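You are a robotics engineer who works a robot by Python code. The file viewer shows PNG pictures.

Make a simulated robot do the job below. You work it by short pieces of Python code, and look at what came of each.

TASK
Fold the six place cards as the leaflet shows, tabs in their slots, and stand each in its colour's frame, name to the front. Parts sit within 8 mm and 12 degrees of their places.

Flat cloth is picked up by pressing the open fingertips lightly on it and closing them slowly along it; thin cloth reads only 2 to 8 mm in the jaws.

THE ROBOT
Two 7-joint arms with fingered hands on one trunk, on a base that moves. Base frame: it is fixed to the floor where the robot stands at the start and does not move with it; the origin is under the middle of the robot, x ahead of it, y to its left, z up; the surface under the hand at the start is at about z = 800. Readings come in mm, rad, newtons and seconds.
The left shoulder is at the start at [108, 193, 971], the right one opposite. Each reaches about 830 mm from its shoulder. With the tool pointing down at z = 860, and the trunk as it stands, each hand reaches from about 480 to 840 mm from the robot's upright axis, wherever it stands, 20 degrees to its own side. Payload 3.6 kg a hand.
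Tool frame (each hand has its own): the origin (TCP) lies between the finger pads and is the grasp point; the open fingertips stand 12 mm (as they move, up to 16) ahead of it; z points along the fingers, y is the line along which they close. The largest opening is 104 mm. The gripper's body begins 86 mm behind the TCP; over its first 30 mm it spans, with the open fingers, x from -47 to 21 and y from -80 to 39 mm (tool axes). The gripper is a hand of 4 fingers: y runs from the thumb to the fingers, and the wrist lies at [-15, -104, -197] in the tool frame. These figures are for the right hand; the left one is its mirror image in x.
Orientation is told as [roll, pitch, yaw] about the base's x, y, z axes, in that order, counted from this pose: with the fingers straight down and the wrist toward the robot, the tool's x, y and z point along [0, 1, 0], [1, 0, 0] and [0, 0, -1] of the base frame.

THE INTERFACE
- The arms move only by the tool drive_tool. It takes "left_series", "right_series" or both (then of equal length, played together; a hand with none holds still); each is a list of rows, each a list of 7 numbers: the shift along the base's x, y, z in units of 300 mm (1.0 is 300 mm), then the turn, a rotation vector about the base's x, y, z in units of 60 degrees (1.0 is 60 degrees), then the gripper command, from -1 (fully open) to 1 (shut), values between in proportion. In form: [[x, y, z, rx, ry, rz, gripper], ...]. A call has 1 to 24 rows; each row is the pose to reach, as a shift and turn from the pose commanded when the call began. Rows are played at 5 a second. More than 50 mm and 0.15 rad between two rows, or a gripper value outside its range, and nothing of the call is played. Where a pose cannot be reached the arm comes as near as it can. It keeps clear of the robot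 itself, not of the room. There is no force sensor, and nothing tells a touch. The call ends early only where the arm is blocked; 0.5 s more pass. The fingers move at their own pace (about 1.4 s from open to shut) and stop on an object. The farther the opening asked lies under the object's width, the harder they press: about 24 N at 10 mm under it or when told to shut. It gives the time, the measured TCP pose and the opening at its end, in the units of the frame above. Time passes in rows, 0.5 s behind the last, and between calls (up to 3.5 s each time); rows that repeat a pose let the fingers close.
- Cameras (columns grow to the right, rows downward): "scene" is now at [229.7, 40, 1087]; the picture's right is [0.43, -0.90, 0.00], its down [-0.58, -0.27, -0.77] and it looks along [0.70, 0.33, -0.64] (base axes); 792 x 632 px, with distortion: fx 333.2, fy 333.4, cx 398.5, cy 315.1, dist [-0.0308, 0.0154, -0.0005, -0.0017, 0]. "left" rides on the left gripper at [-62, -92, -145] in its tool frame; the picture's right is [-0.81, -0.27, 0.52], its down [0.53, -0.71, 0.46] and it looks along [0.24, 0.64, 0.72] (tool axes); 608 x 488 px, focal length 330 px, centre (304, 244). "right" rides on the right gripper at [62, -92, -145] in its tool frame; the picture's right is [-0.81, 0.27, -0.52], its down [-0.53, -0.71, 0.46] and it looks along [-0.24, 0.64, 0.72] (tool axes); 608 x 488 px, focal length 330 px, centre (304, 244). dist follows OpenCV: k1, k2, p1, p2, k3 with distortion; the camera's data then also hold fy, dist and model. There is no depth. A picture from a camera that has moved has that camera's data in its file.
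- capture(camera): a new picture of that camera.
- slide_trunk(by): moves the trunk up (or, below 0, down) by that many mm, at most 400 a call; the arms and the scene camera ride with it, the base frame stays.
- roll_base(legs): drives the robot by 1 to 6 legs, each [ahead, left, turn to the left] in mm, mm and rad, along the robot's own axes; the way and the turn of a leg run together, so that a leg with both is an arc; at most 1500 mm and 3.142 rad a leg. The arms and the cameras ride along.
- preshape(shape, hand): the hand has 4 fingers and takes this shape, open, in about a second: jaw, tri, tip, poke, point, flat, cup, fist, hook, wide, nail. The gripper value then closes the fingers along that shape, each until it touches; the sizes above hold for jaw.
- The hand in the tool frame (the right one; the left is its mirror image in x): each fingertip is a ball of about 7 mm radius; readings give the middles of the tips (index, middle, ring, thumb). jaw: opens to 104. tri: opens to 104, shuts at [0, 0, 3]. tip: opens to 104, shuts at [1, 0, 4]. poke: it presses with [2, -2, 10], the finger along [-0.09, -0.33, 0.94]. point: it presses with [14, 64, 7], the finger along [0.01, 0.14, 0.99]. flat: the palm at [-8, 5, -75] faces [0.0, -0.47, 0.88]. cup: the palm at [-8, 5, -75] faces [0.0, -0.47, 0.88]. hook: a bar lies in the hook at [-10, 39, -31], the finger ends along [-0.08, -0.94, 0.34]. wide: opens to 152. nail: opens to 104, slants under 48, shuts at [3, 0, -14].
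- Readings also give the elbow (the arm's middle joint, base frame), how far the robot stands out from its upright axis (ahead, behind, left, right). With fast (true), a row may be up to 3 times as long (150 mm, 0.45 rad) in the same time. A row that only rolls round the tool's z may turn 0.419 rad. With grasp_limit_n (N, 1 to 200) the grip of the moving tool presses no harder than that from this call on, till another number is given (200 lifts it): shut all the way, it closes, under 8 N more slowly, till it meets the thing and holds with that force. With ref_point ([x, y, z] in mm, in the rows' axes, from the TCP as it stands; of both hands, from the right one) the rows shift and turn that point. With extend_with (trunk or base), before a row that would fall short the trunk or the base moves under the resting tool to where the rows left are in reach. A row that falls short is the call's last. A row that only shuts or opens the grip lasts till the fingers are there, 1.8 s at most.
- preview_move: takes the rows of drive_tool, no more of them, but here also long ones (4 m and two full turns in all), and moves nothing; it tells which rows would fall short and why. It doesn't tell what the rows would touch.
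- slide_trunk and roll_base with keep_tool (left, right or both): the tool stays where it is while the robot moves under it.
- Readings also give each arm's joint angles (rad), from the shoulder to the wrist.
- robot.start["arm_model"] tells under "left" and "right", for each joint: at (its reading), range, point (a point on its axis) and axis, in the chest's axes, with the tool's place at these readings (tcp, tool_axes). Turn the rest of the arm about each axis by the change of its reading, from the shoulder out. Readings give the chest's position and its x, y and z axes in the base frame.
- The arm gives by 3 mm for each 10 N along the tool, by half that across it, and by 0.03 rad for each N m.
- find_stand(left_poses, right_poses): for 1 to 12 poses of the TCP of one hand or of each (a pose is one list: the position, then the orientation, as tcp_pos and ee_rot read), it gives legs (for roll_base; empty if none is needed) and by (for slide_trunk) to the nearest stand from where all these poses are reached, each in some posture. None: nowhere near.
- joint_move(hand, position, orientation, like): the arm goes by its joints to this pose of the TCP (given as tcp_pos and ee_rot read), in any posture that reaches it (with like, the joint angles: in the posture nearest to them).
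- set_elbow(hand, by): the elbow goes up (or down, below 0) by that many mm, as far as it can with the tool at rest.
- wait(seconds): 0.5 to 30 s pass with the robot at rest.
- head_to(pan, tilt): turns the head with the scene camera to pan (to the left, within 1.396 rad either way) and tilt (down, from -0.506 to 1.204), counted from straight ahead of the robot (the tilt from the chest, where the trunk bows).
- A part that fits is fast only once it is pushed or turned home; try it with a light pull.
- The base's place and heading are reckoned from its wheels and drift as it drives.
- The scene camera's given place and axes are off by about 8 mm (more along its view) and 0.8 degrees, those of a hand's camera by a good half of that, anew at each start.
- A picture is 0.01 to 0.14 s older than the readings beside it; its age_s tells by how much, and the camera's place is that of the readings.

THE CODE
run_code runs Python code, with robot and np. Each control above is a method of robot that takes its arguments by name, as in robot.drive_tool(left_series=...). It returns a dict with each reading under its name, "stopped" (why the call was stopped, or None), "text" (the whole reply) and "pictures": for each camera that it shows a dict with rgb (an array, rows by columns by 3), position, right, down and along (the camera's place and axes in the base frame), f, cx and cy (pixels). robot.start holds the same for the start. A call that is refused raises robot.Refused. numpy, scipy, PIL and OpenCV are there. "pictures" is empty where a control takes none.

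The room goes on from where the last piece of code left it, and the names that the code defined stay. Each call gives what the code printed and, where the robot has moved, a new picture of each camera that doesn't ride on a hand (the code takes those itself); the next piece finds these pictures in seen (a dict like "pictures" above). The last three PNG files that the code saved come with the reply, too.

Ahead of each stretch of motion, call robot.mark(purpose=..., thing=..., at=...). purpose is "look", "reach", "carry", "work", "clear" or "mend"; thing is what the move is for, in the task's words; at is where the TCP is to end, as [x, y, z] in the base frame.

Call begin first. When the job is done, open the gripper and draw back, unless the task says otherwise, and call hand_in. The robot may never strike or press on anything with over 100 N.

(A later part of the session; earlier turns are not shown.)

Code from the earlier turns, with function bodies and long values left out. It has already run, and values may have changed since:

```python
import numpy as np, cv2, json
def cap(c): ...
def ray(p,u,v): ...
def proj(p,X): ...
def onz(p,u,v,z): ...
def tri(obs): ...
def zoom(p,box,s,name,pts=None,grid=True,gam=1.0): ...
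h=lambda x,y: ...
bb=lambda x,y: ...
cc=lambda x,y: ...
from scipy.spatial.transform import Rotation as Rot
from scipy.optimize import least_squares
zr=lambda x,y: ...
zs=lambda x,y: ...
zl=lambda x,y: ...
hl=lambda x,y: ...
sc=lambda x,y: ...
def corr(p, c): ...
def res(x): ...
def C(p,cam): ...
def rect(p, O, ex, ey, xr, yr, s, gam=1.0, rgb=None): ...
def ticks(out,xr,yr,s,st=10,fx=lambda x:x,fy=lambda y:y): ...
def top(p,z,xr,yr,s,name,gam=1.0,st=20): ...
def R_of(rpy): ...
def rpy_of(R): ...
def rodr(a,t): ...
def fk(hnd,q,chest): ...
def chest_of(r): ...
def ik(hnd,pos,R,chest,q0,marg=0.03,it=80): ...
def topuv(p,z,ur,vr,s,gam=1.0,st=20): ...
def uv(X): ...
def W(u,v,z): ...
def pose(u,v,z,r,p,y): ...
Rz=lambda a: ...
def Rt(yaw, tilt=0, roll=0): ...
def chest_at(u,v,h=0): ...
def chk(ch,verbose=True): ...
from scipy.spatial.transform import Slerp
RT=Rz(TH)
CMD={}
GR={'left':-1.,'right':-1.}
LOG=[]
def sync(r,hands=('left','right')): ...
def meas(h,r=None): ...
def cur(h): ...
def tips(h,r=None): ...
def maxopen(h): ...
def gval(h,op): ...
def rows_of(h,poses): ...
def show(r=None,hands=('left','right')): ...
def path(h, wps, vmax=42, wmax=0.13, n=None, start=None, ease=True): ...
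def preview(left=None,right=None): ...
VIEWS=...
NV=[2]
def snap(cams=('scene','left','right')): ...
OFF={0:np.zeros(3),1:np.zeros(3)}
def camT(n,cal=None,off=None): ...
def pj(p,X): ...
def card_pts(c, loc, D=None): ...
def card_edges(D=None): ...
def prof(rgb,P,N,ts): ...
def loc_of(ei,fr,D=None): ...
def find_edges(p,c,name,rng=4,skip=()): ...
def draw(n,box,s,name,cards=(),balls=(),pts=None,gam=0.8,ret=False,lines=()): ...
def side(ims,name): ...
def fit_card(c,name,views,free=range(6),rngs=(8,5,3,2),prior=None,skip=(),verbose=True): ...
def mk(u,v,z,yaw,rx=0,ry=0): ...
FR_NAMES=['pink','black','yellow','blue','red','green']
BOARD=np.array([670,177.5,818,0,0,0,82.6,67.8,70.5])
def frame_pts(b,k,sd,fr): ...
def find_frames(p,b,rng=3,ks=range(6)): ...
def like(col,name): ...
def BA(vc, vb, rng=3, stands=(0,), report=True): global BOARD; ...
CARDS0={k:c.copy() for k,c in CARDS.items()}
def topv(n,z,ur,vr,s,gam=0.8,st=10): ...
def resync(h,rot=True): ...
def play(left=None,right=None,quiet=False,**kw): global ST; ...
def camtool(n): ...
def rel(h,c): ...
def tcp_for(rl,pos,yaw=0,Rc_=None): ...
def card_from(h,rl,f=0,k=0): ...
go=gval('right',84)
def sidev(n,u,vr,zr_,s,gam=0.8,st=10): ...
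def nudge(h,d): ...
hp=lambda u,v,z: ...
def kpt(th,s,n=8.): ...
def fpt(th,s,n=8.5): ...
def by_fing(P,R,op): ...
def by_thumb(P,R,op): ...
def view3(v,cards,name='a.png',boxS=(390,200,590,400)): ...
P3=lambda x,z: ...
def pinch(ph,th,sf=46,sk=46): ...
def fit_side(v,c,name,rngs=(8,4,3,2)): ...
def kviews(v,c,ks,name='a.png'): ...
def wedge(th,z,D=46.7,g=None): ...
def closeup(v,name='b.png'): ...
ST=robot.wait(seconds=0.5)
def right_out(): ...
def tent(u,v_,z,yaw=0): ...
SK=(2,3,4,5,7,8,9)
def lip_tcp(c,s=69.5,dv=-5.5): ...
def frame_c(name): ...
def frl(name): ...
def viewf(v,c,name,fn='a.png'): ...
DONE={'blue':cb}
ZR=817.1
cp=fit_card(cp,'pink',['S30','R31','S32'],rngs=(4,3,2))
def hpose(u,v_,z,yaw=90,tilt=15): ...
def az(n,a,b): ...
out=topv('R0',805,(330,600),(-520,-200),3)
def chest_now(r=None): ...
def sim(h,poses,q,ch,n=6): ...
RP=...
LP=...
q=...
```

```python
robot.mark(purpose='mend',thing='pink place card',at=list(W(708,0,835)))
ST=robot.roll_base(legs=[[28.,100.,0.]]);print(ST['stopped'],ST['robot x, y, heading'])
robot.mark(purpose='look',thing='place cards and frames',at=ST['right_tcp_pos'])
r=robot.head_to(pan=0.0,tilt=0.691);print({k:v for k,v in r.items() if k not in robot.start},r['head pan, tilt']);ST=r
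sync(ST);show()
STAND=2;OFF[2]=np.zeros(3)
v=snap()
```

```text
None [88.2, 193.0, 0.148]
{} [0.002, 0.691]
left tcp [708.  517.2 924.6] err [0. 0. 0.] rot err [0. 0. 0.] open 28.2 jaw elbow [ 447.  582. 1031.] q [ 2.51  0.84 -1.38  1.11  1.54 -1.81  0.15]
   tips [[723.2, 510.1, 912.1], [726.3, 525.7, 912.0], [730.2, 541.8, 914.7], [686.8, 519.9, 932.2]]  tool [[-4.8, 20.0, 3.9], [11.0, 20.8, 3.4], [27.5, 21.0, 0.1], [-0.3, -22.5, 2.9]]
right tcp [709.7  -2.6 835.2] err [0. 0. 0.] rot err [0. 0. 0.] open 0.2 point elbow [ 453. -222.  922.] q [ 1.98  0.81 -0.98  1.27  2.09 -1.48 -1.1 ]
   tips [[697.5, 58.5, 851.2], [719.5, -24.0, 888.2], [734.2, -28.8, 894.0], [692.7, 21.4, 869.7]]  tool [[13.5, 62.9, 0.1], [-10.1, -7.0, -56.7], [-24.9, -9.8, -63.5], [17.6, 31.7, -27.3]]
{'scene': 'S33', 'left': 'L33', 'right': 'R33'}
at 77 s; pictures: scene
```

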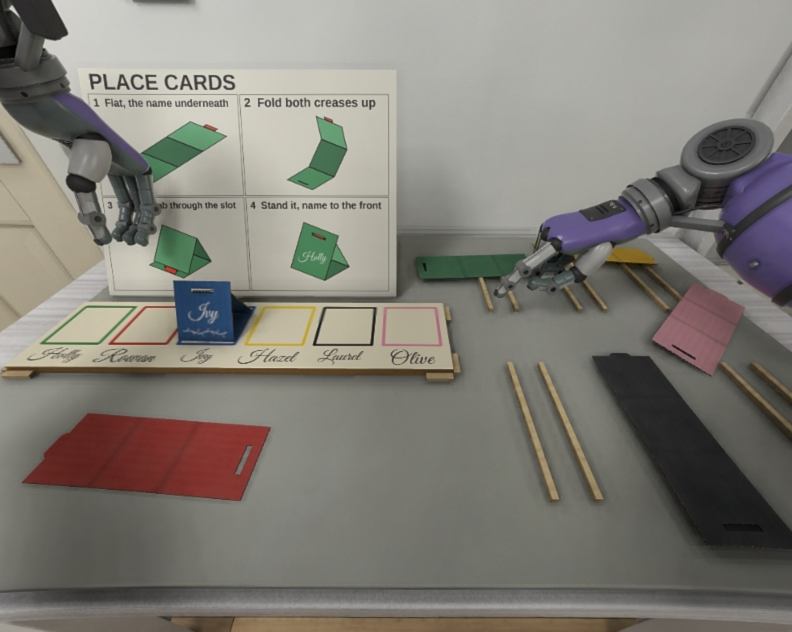

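```python
STATIC={k:CARDS0[k].copy() for k in('green','yellow','black','red')}
def locate(views,stand,rngs=(8,4,2)):
    for rg in rngs:
        P={n:camT(n) for n in views}
        oe={(k,n):find_edges(P[n],c,k,rg) for k,c in STATIC.items() for n in views};of={n:find_frames(P[n],BOARD,min(rg,6)) for n in views}
        def f(x):
            off=dict(OFF);off[stand]=x;Q={n:camT(n,None,off) for n in views}
            r=[((pj(Q[n],card_pts(STATIC[k],loc_of(o[0],o[1])))-o[2])*o[3]).sum(1) for (k,n),o in oe.items() if len(o[0])>5]
            r+=[2*((pj(Q[n],frame_pts(BOARD,*o[:3]))-o[3])*o[4]).sum(1) for n,o in of.items() if len(o[0])]
            return np.concatenate(r)
        s=least_squares(f,OFF[stand],loss='soft_l1',f_scale=.5,x_scale=[1,1,.002]);OFF[stand]=s.x
    print(OFF[stand],np.median(np.abs(s.fun)),len(s.fun))
locate(list(v.values()),2)
def TF(stand=None):
    o=OFF[STAND if stand is None else stand];return Rz(o[2])@RT.T,np.array([o[0],o[1],0])
def meas(h,r=None):
    M,t=TF(None if r is None or r is ST else r.get('stand',1));r=r or ST
    return M@np.array(r[h+'_tcp_pos'])+t,M@R_of(r[h+'_ee_rot'])
def cur(h): M,t=TF();return M@CMD[h][0]+t,M@CMD[h][1]
def W(u,v_,z): M,t=TF();return [float(x) for x in (M.T@(np.array([u,v_,z],float)-t)).round(1)]
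def nudge(h,d): CMD[h]=(CMD[h][0]+TF()[0].T@np.array(d,float),CMD[h][1])
def rows_of(h,poses):
    M,t=TF();p0,R0_=CMD[h];out=[]
    for p,R,g in poses:
        out.append([float(x) for x in list((M.T@(p-t)-p0)/300)+list(Rot.from_matrix(M.T@R@R0_.T).as_rotvec()/np.radians(60))+[g]])
    return out
def chest_now(): M,t=TF();c=chest_of(ST);return (M@c[0]+t,M@c[1])
def show(r=None,hands=('left','right')):
    for h in hands:
        p,R=meas(h);pc,Rc_=cur(h);M,t=TF()
        print(h,'tcp',p.round(1),'err',(p-pc).round(1),'rot',np.degrees(Rot.from_matrix(R@Rc_.T).as_rotvec()).round(1),'open',ST[h+'_opening'],ST[h+'_shape'],'elbow',(M@ST[h+'_elbow']+t).round())
        print('   tips',tips(h).round(1).tolist(),' tool',ST[h+'_fingertips'])
def play(left=None,right=None,quiet=False,**kw):
    global ST
    P={h:list(s) for h,s in (('left',left),('right',right)) if s is not None}
    n=max(len(s) for s in P.values());M,t=TF()
    for s in P.values(): s+= [s[-1]]*(n-len(s))
    for i in range(0,n,24):
        a={h+'_series':rows_of(h,s[i:i+24]) for h,s in P.items()}
        r=robot.drive_tool(**a,**kw);ST=r;LOG.append(r['text'])
        for h,s in P.items():
            p,R,g=s[i:i+24][-1];CMD[h]=(M.T@(p-t),M.T@R);GR[h]=g
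        extra={k:v_ for k,v_ in r.items() if k not in robot.start and k!='pictures' and 'allow a turn' not in k}
        if r['stopped'] or extra:
            print('STOPPED/EXTRA',r['stopped'],extra)
            if r['stopped']: sync(r,tuple(P));show();raise RuntimeError('stopped')
    if not quiet: show(None,tuple(P))
    return r
def snap(cams=('scene','left','right')):
    out={}
    for c in cams:
        n=c[0].upper()+str(NV[0]);VIEWS[n]=dict(p=cap(c),cam=c,stand=STAND,r=dict({k:v_ for k,v_ in ST.items() if k!='pictures'},stand=STAND));out[c]=n
    NV[0]+=1;print(out);return out
def elbow_check(h,s):
    q=np.array(ST[h+'_joint angles']);ch=chest_now();E=[];em=0;Wr=[]
    for p,R,g in s:
        q,e=ik(h,p,R,ch,q,marg=0.0,it=40);P=fk(h,q,ch)[2];E.append(P[3]);Wr.append(P[5]);em=max(em,e)
    E=np.array(E);Wr=np.array(Wr);i=E[:,1].argmin();print(h,'rows',len(s),'ik err %.1f'%em,'elbow min v',E[i].round(),'min z %.0f'%E[:,2].min(),'wrist min v',Wr[Wr[:,1].argmin()].round())
    if h=='right': assert ((E[:,1]>-305)|((E[:,0]<320)&(E[:,1]>-335))).all() and Wr[:,1].min()>-300
show()
cp=fit_card(cp,'pink',['S33','R33'],rngs=(4,3,2))
cb=fit_card(DONE['blue']+[0,0,1,0,0,0,0,0],'blue',['S33','L33'],free=[0,1,5,6],rngs=(4,3,2),skip=SK)
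draw('S33',(0,230,792,560),2.2,'a.png',list(STATIC.values())+[cp,cb],tips('right'),lines=sum([frl(n) for n in FR_NAMES],[]))
```

```text
[-0.155  1.255  0.001] 0.43720941775222133 811
left tcp [707.2 519.3 924.6] err [0. 0. 0.] rot [0. 0. 0.] open 28.2 jaw elbow [ 446.  584. 1031.]
   tips [[722.5, 512.2, 912.1], [725.5, 527.8, 912.0], [729.4, 543.9, 914.7], [686.0, 521.9, 932.2]]  tool [[-4.8, 20.0, 3.9], [11.0, 20.8, 3.4], [27.5, 21.0, 0.1], [-0.3, -22.5, 2.9]]
right tcp [709.6  -0.5 835.2] err [0. 0. 0.] rot [0. 0. 0.] open 0.2 point elbow [ 454. -221.  922.]
   tips [[697.3, 60.6, 851.2], [719.4, -21.9, 888.2], [734.1, -26.7, 894.0], [692.5, 23.5, 869.7]]  tool [[13.5, 62.9, 0.1], [-10.1, -7.0, -56.7], [-24.9, -9.8, -63.5], [17.6, 31.7, -27.3]]
pink [ 689.2 -222.   813.2] rot [  7.6  -3.6 -47.8] F,K [0. 0.] {'S33': 124, 'R33': 0} med res 0.11
blue [665.7 422.5 821.9] rot [ 0.   0.  -1.5] F,K [120.1 122. ] {'S33': 40, 'L33': 44} med res 0.39
at 77 s; pictures: a.png
```

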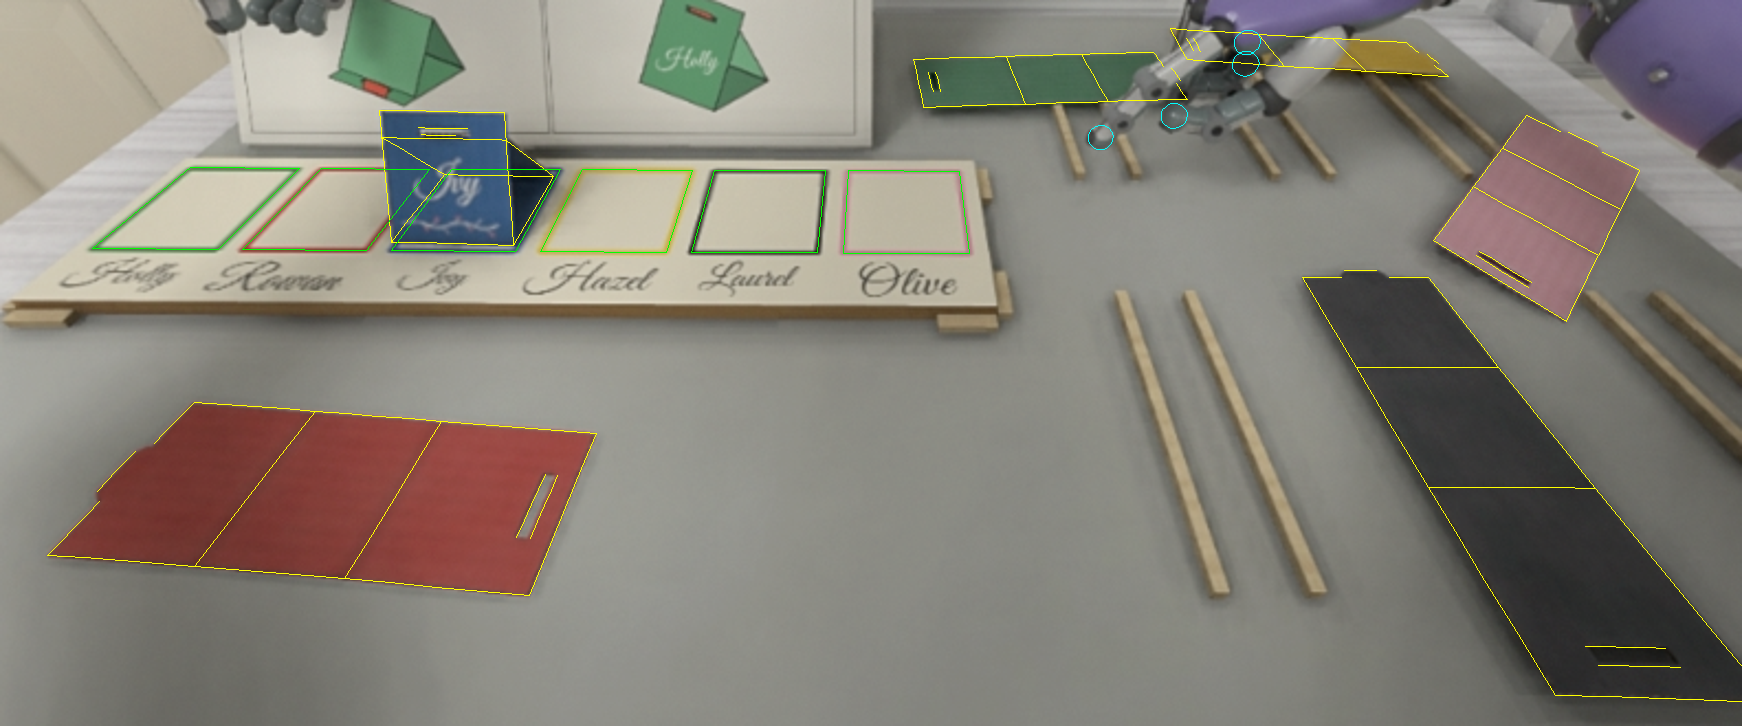

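```python
robot.mark(purpose='reach',thing='pink place card',at=W(*hpose(722,-223.5,822,8)[0]))
s=path('right',[hpose(725,-90,866,35),hpose(722,-223.5,845,8),hpose(722,-223.5,832,8)],vmax=36,wmax=0.14)+[hpose(722,-223.5,z,8) for z in (827,824,822,822)]
elbow_check('right',s);preview(right=s);play(right=s)
v=snap(('scene','right'))
c_=cp.copy();c_[:3]=[686,-218.7,817];c_[3:5]=0
cp=fit_card(c_,'pink',list(v.values()),rngs=(10,6,3,2))
side([draw(v['right'],(100,60,500,460),2,None,[cp],tips('right'),ret=True),draw(v['scene'],(560,200,792,420),3.6,None,[cp],tips('right'),ret=True)],'a.png')
```

```text
right rows 17 ik err 0.1 elbow min v [ 229. -327.  981.] min z 922 wrist min v [ 523. -286. 1003.]
every row is in reach
right fingertips at the last pose, as now bent (base frame): [[747.0, -119.0, 823.0], [674.0, -165.0, 860.0], [674.0, -181.0, 865.0], [709.0, -126.0, 841.0]]
right tcp [ 664.1 -244.7  806.1] err [ 0.5  1.3 -0.9] rot [-0.2 -0.3  0.3] open 0.2 point elbow [ 229. -329.  985.]
   tips [[722.2, -222.6, 822.5], [644.0, -257.6, 859.0], [641.7, -272.9, 864.9], [684.7, -223.8, 840.7]]  tool [[13.5, 62.9, 0.1], [-10.1, -7.0, -56.7], [-24.9, -9.8, -63.5], [17.6, 31.7, -27.3]]
{'scene': 'S34', 'right': 'R34'}
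pink [ 687.6 -219.2  817.2] rot [ -0.3   0.1 -48.3] F,K [0. 0.] {'S34': 98, 'R34': 76} med res 0.11
at 80 s; pictures: scene, a.png
```

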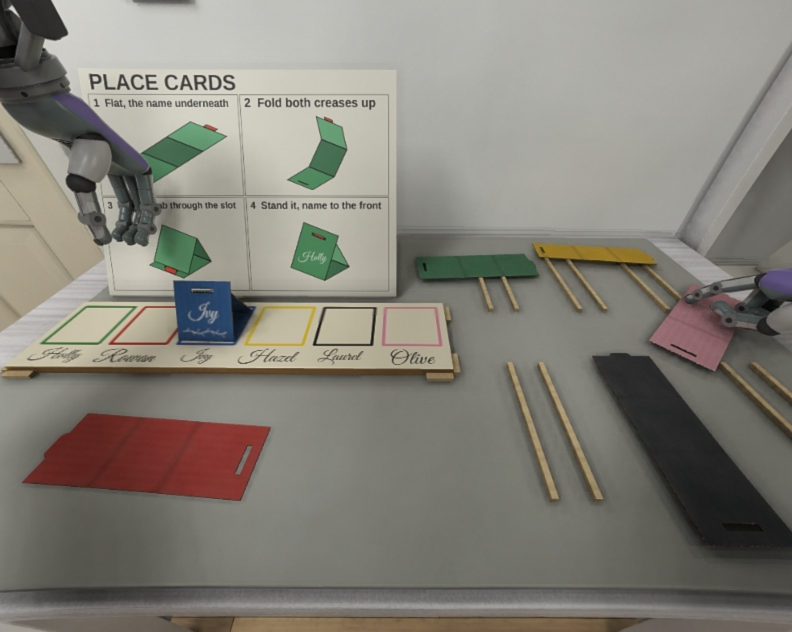

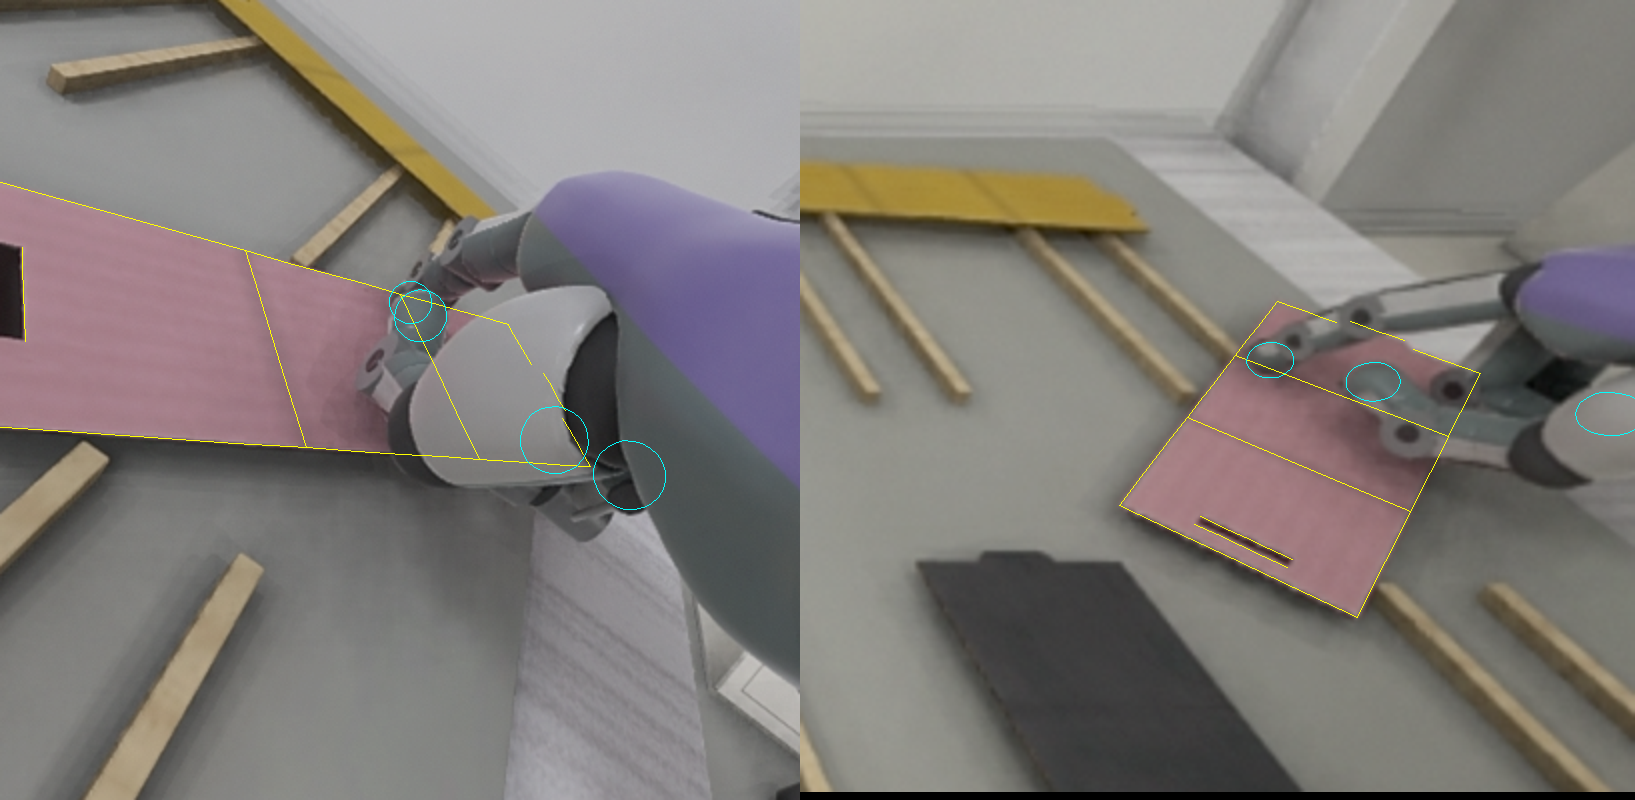

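```python
robot.mark(purpose='work',thing='pink place card',at=W(*hpose(772,-214,821.5,8)[0]))
s=[hpose(u_,v_,821.5,8) for u_,v_ in((726,-223.5),(733,-223.5),(741,-223),(750,-221),(759,-218),(767,-215),(772,-214),(772,-214))]
elbow_check('right',s);play(right=s)
v=snap(('scene','right'))
c_=cp.copy();c_[:2]+=[50,9.5]
cp=fit_card(c_,'pink',list(v.values()),rngs=(14,10,6,3,2))
side([draw(v['right'],(100,60,500,460),2,None,[cp],tips('right'),ret=True),draw(v['scene'],(560,200,792,420),3.6,None,[cp],tips('right'),ret=True)],'a.png')
```

```text
right rows 8 ik err 0.2 elbow min v [ 233. -327.  981.] min z 952 wrist min v [ 519. -282.  970.]
right tcp [ 714.6 -237.3  806.5] err [ 1.  -0.7 -0. ] rot [-0.2 -0.4  0.3] open 0.2 point elbow [ 281. -323.  951.]
   tips [[772.7, -215.1, 823.1], [694.4, -250.2, 859.3], [692.1, -265.5, 865.2], [735.1, -216.4, 841.2]]  tool [[13.5, 62.9, 0.1], [-10.1, -7.0, -56.7], [-24.9, -9.8, -63.5], [17.6, 31.7, -27.3]]
{'scene': 'S35', 'right': 'R35'}
pink [ 736.8 -213.5  816.2] rot [  0.   -0.  -45.3] F,K [0. 0.] {'S35': 93, 'R35': 78} med res 0.17
at 82 s; pictures: scene, a.png
```

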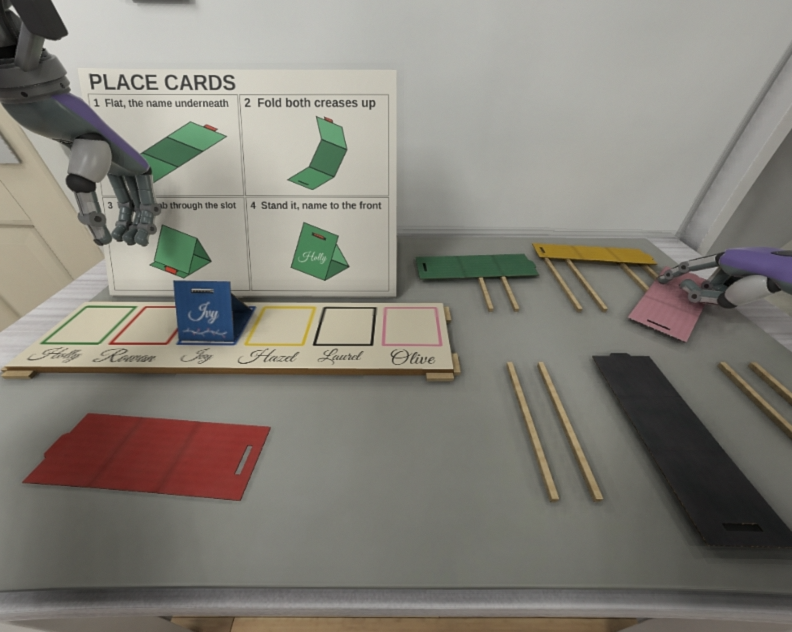

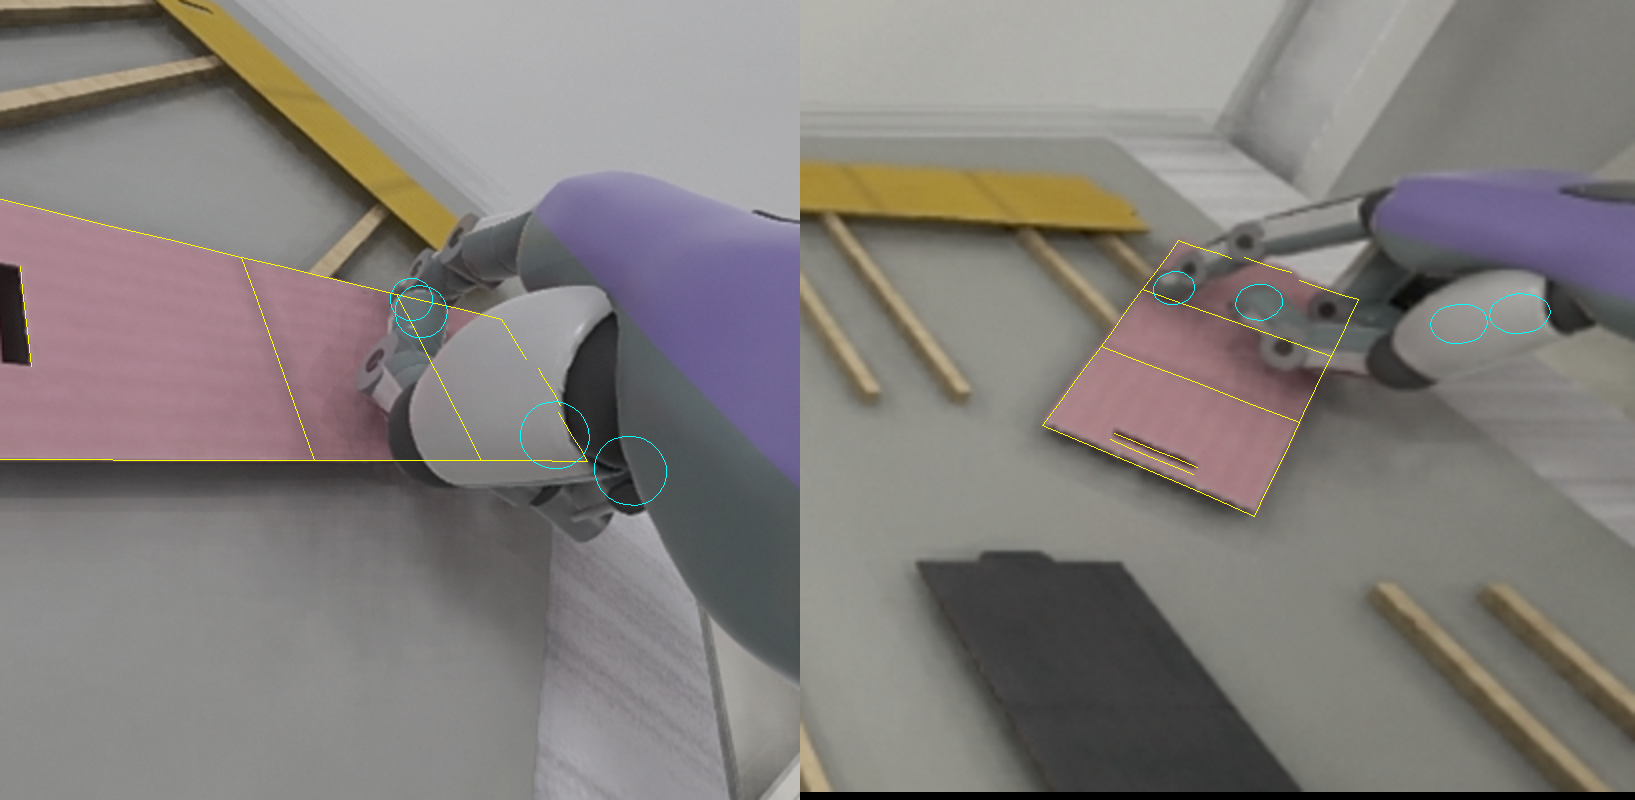

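```python
def grasp_of(c,s):
    p=card_pts(c,[[s,0]])[0];yaw=np.degrees(Rot.from_rotvec(c[3:6]).as_euler('zyx')[0])+90
    return np.array([p[0],p[1],821.]),Rt(yaw)
pg,Rg=grasp_of(cp,-25)
robot.mark(purpose='reach',thing='pink place card',at=W(*pg))
s=path('right',[hpose(772,-214,840,8),(pg+[0,0,42],Rg,-1.)],vmax=28,wmax=0.14)
elbow_check('right',s);play(right=s,quiet=True)
ST=robot.preshape(shape='tri',hand='right');GR['right']=-1.
go=gval('right',83)
play(right=[(pg+[0,0,z],Rg,go) for z in (38,28,18,14)])
v=snap(('scene','right'))
cp=fit_card(cp,'pink',list(v.values()),rngs=(6,3,2))
def view2(v,c,h='right',boxS=(560,200,792,420),name='a.png'):
    side([draw(v[h],(60,100,460,488) if h=='right' else (150,100,550,488),2,None,[c],tips(h),ret=True),draw(v['scene'],boxS,776/(boxS[3]-boxS[1]),None,[c],tips(h),ret=True)],name)
view2(v,cp)
```

```text
right rows 7 ik err 0.1 elbow min v [ 282. -322.  953.] min z 944 wrist min v [ 607. -293. 1037.]
Traceback (most recent call last):
  File "code58", line 8, in <module>
    elbow_check('right',s);play(right=s,quiet=True)
    ~~~~~~~~~~~^^^^^^^^^^^
  File "code55", line 60, in elbow_check
    if h=='right': assert ((E[:,1]>-305)|((E[:,0]<320)&(E[:,1]>-335))).all() and Wr[:,1].min()>-300
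                          ^^^^^^^^^^^^^^^^^^^^^^^^^^^^^^^^^^^^^^^^^^^^^^^^^^^^^^^^^^^^^^^^^^^^^^^^^
AssertionError
at 82 s; pictures: none, as the robot has not moved
```

```python
def elbow_check(h,s):
    q=np.array(ST[h+'_joint angles']);ch=chest_now();E=[];em=0;Wr=[]
    for p,R,g in s:
        q,e=ik(h,p,R,ch,q,marg=0.0,it=40);P=fk(h,q,ch)[2];E.append(P[3]);Wr.append(P[5]);em=max(em,e)
    E=np.array(E);Wr=np.array(Wr);dist=lambda X:np.hypot(np.maximum(395-X[:,0],0),np.maximum(X[:,1]+385,0))
    d=dist(E);print(h,'rows',len(s),'ik err %.1f'%em,'elbow to rack %.0f'%d.min(),E[d.argmin()].round(),'min z %.0f'%E[:,2].min(),'wrist to rack %.0f'%dist(Wr).min())
    assert d.min()>78 and dist(Wr).min()>80 and em<3
elbow_check('right',s);play(right=s,quiet=True)
ST=robot.preshape(shape='tri',hand='right');GR['right']=-1.
go=gval('right',83)
s=[(pg+[0,0,z],Rg,go) for z in (38,28,18,14)];elbow_check('right',s)
play(right=s)
v=snap(('scene','right'))
cp=fit_card(cp,'pink',list(v.values()),rngs=(6,3,2))
def view2(v,c,h='right',boxS=(560,200,792,420),name='a.png'):
    side([draw(v[h],(60,100,460,488) if h=='right' else (150,100,550,488),2,None,[c],tips(h),ret=True),draw(v['scene'],boxS,776/(boxS[3]-boxS[1]),None,[c],tips(h),ret=True)],name)
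view2(v,cp)
```

```text
right rows 7 ik err 0.1 elbow to rack 96 [ 355. -297.  944.] min z 944 wrist to rack 92
right rows 4 ik err 0.1 elbow to rack 102 [ 380. -284.  944.] min z 944 wrist to rack 105
right tcp [ 715.9 -195.1  833.7] err [-3.3  0.6 -1.3] rot [ 0.2 -0.3  0.2] open 87.5 tri elbow [ 378. -284.  943.]
   tips [[746.4, -153.6, 829.4], [756.1, -167.6, 829.8], [727.8, -217.6, 889.4], [681.9, -229.2, 830.4]]  tool [[7.9, 50.9, 4.6], [-8.9, 47.8, 4.2], [-24.4, -7.1, -55.7], [-0.1, -48.2, 3.0]]
{'scene': 'S36', 'right': 'R36'}
pink [ 737.1 -214.   816. ] rot [ -0.1  -0.1 -45.4] F,K [0. 0.] {'S36': 123, 'R36': 98} med res 0.20
at 87 s; pictures: scene, a.png
```

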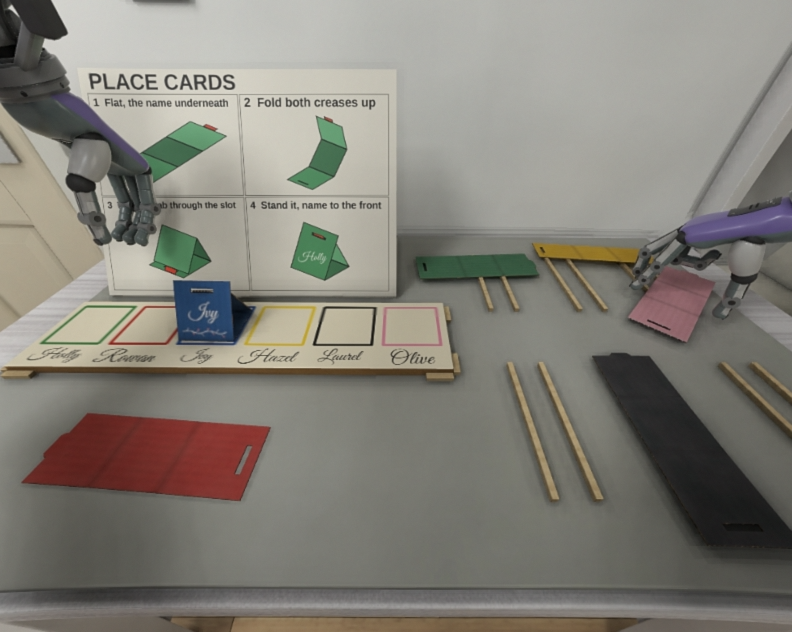

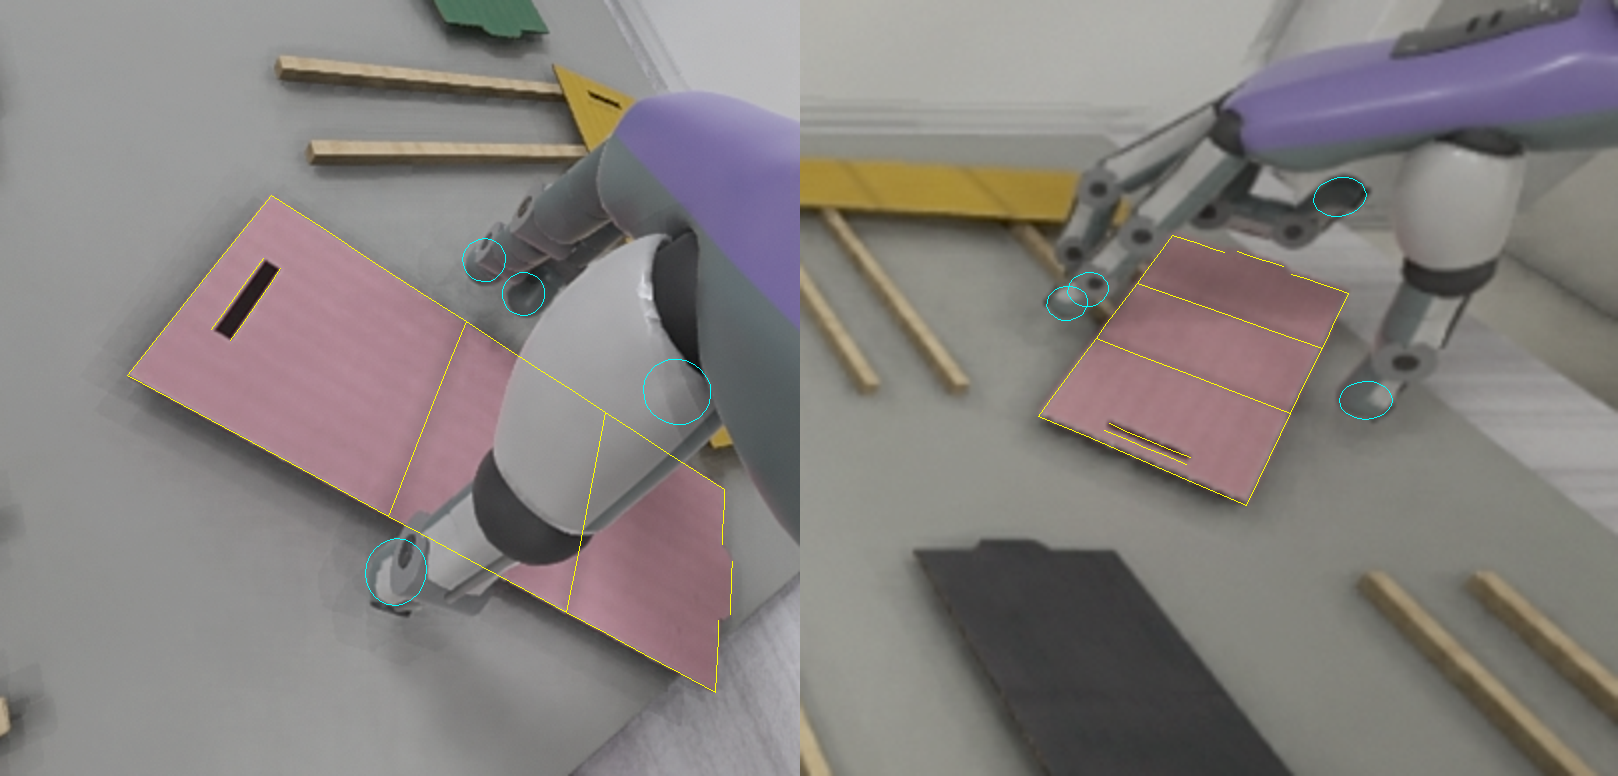

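```python
MOUNT={}
for h in('left','right'):
    ns=[n for n,V in VIEWS.items() if V['cam']==h and 'r' in V];T=[];Rm=[]
    for n in ns:
        r_=VIEWS[n]['r'];P=VIEWS[n]['p'];R=R_of(r_[h+'_ee_rot']);T.append(R.T@(P['position']-r_[h+'_tcp_pos']));Rm.append(R.T@np.stack([P['right'],P['down'],P['along']],1))
    MOUNT[h]=(np.median(T,0),Rot.from_matrix(np.array(Rm)).mean().as_matrix());print(h,MOUNT[h][0],np.std(T,0))
def tcp_view(n):
    V=VIEWS[n];P=V['p'];M,t=TF(V['stand']);Rc_=Rot.from_matrix(np.stack([P['right'],P['down'],P['along']],1)).as_matrix()
    R=Rc_@MOUNT[V['cam']][1].T;return M@(P['position']-R@MOUNT[V['cam']][0])+t,M@R
def align(h,n,c,name,free=range(6),skip=()):
    # make the commanded pose agree with where the hand is relative to card c, as its own camera sees it
    c1=fit_card(c,name,[n],free=free,rngs=(5,3,2),skip=skip);pv,Rv=tcp_view(n);act=pv+(c[:3]-c1[:3]);d=act-cur(h)[0];print('offset',d.round(1));nudge(h,d);return d
def level(c,z): return mk(c[0],c[1],z,np.degrees(Rot.from_rotvec(c[3:6]).as_euler('zyx')[0]))
cp=level(cp,ZR);align('right',v['right'],cp,'pink',free=[0,1,2,5])
pg,Rg=grasp_of(cp,-25);pg[2]=821.5;gc=gval('right',50)
play(right=[(pg+[0,0,z],Rg,go) for z in (7,2,0,0)]+[(pg,Rg,gc)]*4,grasp_limit_n=6)
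v=snap(('scene','right'))
c1=fit_card(cp,'pink',[v['right']],rngs=(6,3,2));pv,Rv=tcp_view(v['right'])
rl=(Rv.T@(c1[:3]-pv),Rv.T@Rot.from_rotvec(c1[3:6]).as_matrix());print(rl[0])
view2(v,c1)
```

```text
left [ -63.071  -91.728 -145.046] [0.726 1.089 0.674]
right [  62.098  -91.573 -145.877] [0.827 0.728 0.469]
pink [ 737.  -214.1  816.1] rot [  0.    0.  -45.3] F,K [0. 0.] {'R36': 98} med res 0.14
offset [-2.3 -0.4 -0.8]
right tcp [ 721.9 -195.3  822.1] err [2.3 0.9 0.6] rot [ 0.2 -0.3  0.3] open 64.3 tri elbow [ 379. -284.  937.]
   tips [[743.9, -161.0, 817.9], [755.1, -174.4, 818.2], [734.8, -217.2, 885.2], [693.3, -223.8, 818.6]]  tool [[8.7, 39.8, 4.4], [-8.7, 38.2, 4.1], [-24.8, -5.9, -63.1], [0.0, -40.4, 3.3]]
{'scene': 'S37', 'right': 'R37'}
pink [ 736.6 -213.3  816. ] rot [ -0.3  -0.1 -46.4] F,K [0. 0.] {'R37': 99} med res 0.09
[-23.86   -0.83    4.677]
at 89 s; pictures: scene, a.png
```

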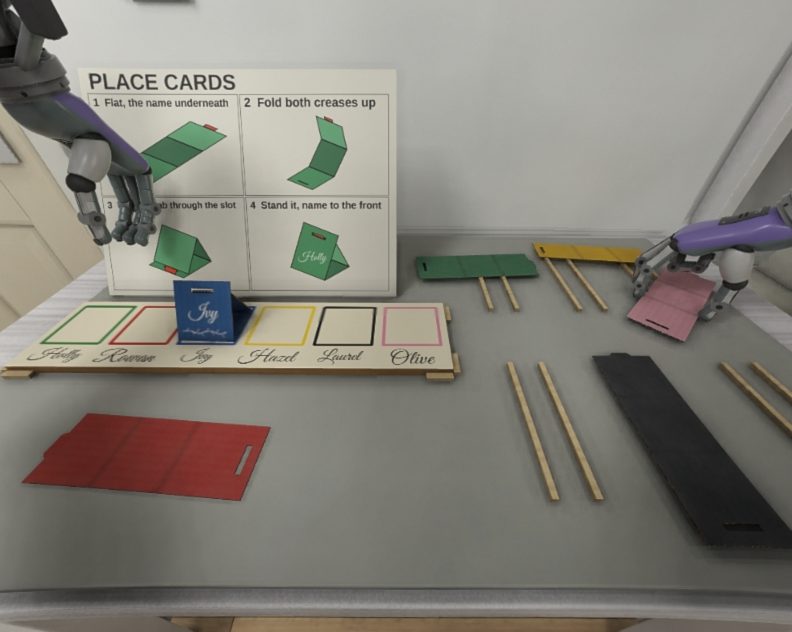

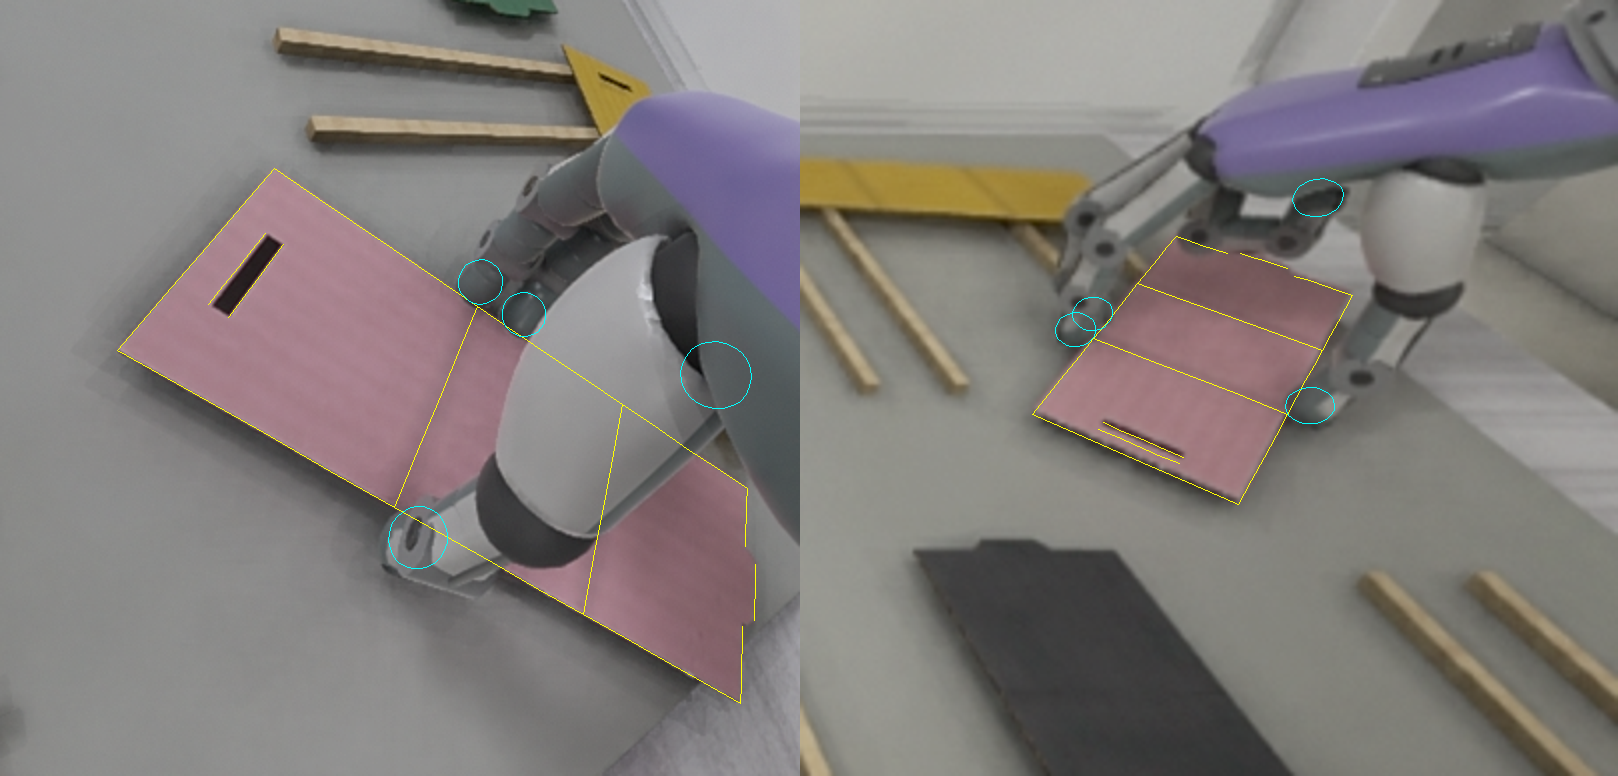

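```python
JIG=np.array([664.5,53.5,ZR]);RH=Rt(90,15)
def carry_to_jig(rl,lw=None,name='pink'):
    pt,Rj=tcp_for(rl,JIG);g=GR['right'];p0,R0c=cur('right');mid=Slerp([0,1],Rot.from_matrix([R0c,Rj]))
    robot.mark(purpose='carry',thing=name+' place card',at=W(*pt))
    s=path('right',[(p0+[0,0,14],R0c,g),((p0+pt)/2+[0,0,28],mid(.5).as_matrix(),g),(pt+[0,0,14],Rj,g),(pt+[0,0,5],Rj,g)],vmax=26,wmax=0.12)
    elbow_check('right',s)
    l=path('left',lw,n=len(s)) if lw else None
    play(right=s+[s[-1]],left=l)
    return pt,Rj
nudge('right',[1,0.4,0])
LW=[((690,400,945),Rt(0,-15),gval('left',56)),((690,250,945),Rt(0),gval('left',56))]
pt,Rj=carry_to_jig(rl,LW)
v=snap(('scene','right'))
c1=fit_card(card_from('right',rl),'pink',list(v.values()),free=range(8))
view2(v,c1,boxS=(440,230,640,420))
```

```text
right rows 13 ik err 0.3 elbow to rack 103 [ 381. -283.  943.] min z 919 wrist to rack 105
left tcp [691.7 248.3 942. ] err [ 1.7 -1.7 -3. ] rot [ 0.2 -0.2  0. ] open 54.6 jaw elbow [ 488.  517. 1054.]
   tips [[725.7, 242.6, 938.4], [726.7, 258.9, 938.7], [727.6, 276.1, 942.0], [655.8, 248.1, 939.0]]  tool [[-5.7, 34.0, 3.7], [10.6, 35.0, 3.4], [27.8, 35.9, 0.2], [-0.2, -35.9, 2.9]]
right tcp [642.8  55.7 826.9] err [2.1 1.9 0.1] rot [-0.2 -0.2  0.2] open 50.7 tri elbow [ 453. -225.  924.]
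   tips [[634.6, 87.1, 823.1], [651.4, 87.8, 823.1], [667.6, 48.9, 882.5], [644.1, 21.9, 823.6]]  tool [[7.4, 31.5, 4.0], [-9.4, 31.8, 4.0], [-24.8, -7.1, -55.6], [-0.5, -33.9, 3.1]]
{'scene': 'S38', 'right': 'R38'}
pink [664.5  53.5 822.1] rot [ 0.  0. -0.] F,K [0. 0.] {'S38': 0, 'R38': 0} med res 0.00
at 92 s; pictures: scene, a.png
```

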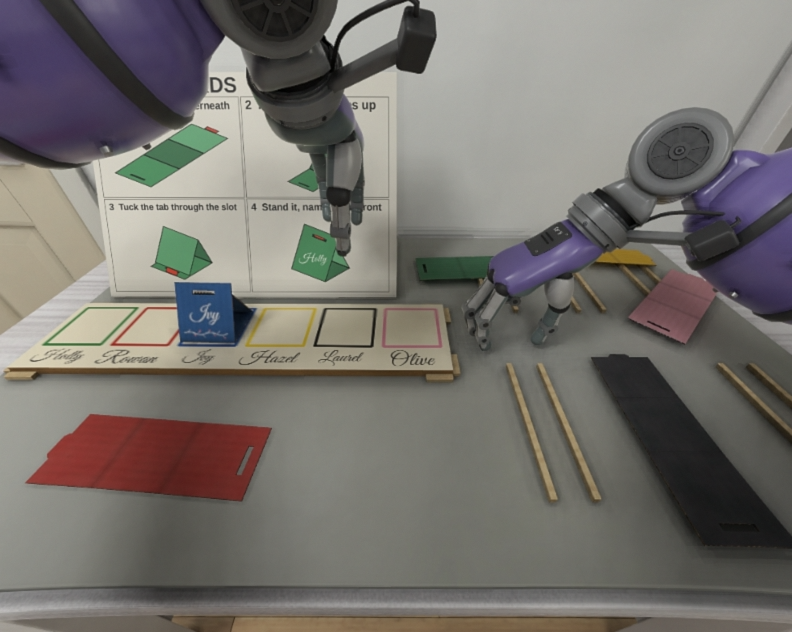

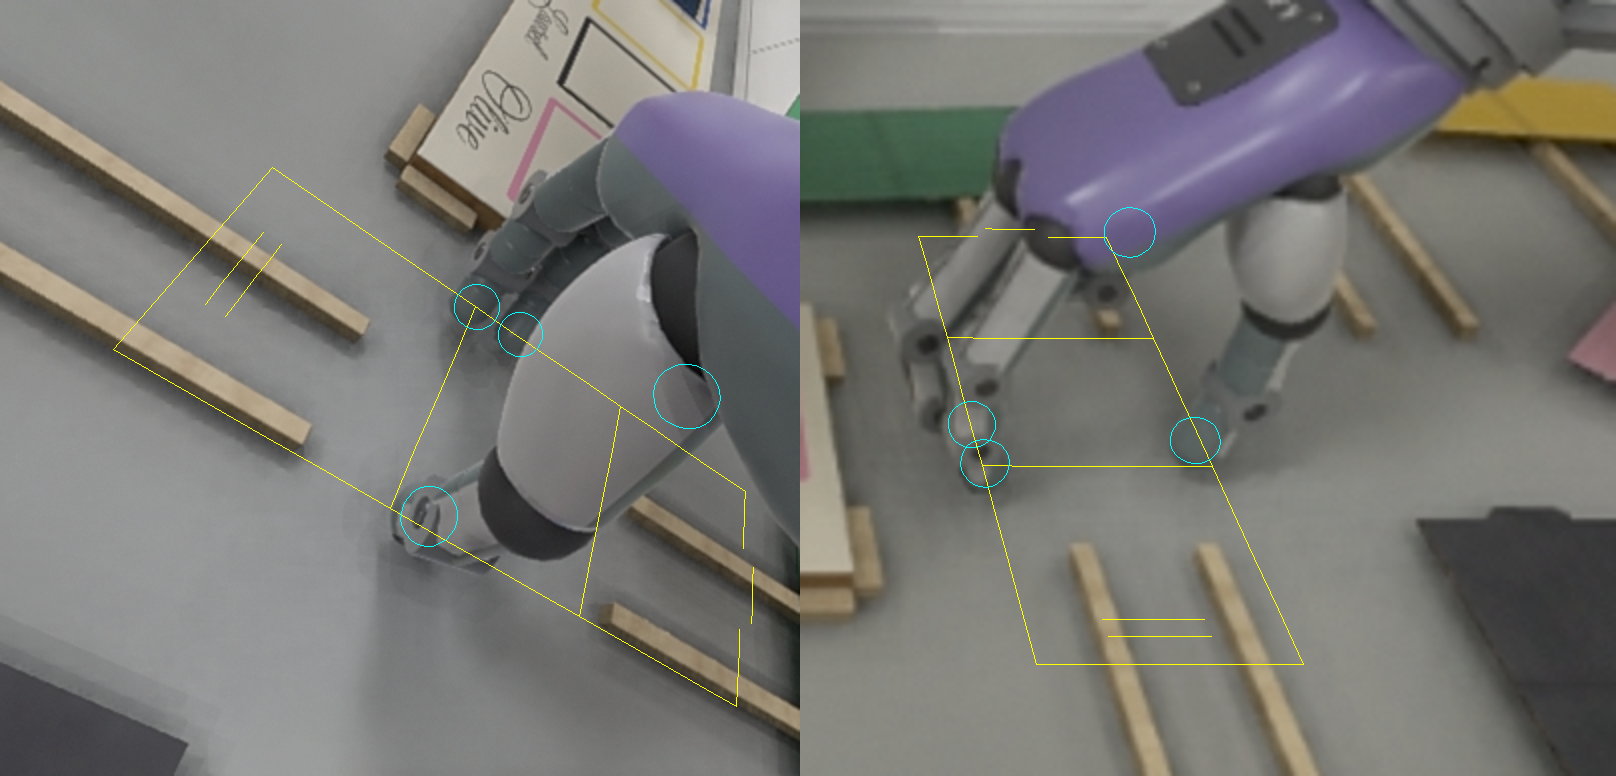

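```python
cp2=fit_card(cp,'pink',[v['scene']],free=[0,1,5],rngs=(10,6,3,2))
fit_card(cp,'pink',['S36'],free=[0,1,5]);fit_card(cp,'pink',['S37'],free=[0,1,5])
for n,c_,nm in(('R7',mk(653,6,817.1,-57),'blue'),('R8',mk(665,54,821,0),'blue'),('R37',cp,'pink')):
    c1=fit_card(c_,nm,[n],rngs=(5,3,2),verbose=False);pv,Rv=tcp_view(n);print(n,Rv.T@(c1[:3]-pv),np.degrees(Rot.from_matrix(Rv.T@Rot.from_rotvec(c1[3:6]).as_matrix()).as_euler('xyz')),VIEWS[n]['r']['right_fingertips'])
side([draw('R7',(220,220,360,400),5,None,ret=True,gam=0.6),draw('R37',(220,220,360,400),5,None,ret=True,gam=0.6)],'a.png')
side([draw('S8',(405,270,525,345),7,None,ret=True,gam=0.6),draw('S37',(620,260,740,335),7,None,ret=True,gam=0.6)],'b.png')
```

```text
pink [ 734.4 -218.1  817.1] rot [  0.   0. -48.] F,K [0. 0.] {'S38': 117} med res 0.12
pink [ 737.2 -213.7  817.1] rot [  0.    0.  -45.4] F,K [0. 0.] {'S36': 124} med res 0.13
pink [ 737.5 -213.4  817.1] rot [  0.    0.  -46.3] F,K [0. 0.] {'S37': 120} med res 0.15
R7 [-13.956  -0.687   3.681] [ 179.571   -0.235 -179.293] [[9.8, 38.8, 3.8], [-9.8, 38.1, 2.9], [-24.7, -7.5, -63.0], [0.4, -41.5, 2.9]]
R8 [-13.927  -0.738   3.73 ] [ 179.437   -0.396 -179.125] [[9.8, 38.8, 3.8], [-9.8, 38.1, 2.9], [-24.7, -3.0, -66.2], [0.4, -41.5, 2.9]]
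R37 [-23.86   -0.83    4.677] [ 179.498    0.115 -178.782] [[8.7, 39.8, 4.4], [-8.7, 38.2, 4.1], [-24.8, -5.9, -63.1], [0.0, -40.4, 3.3]]
at 92 s; pictures: a.png, b.png
```

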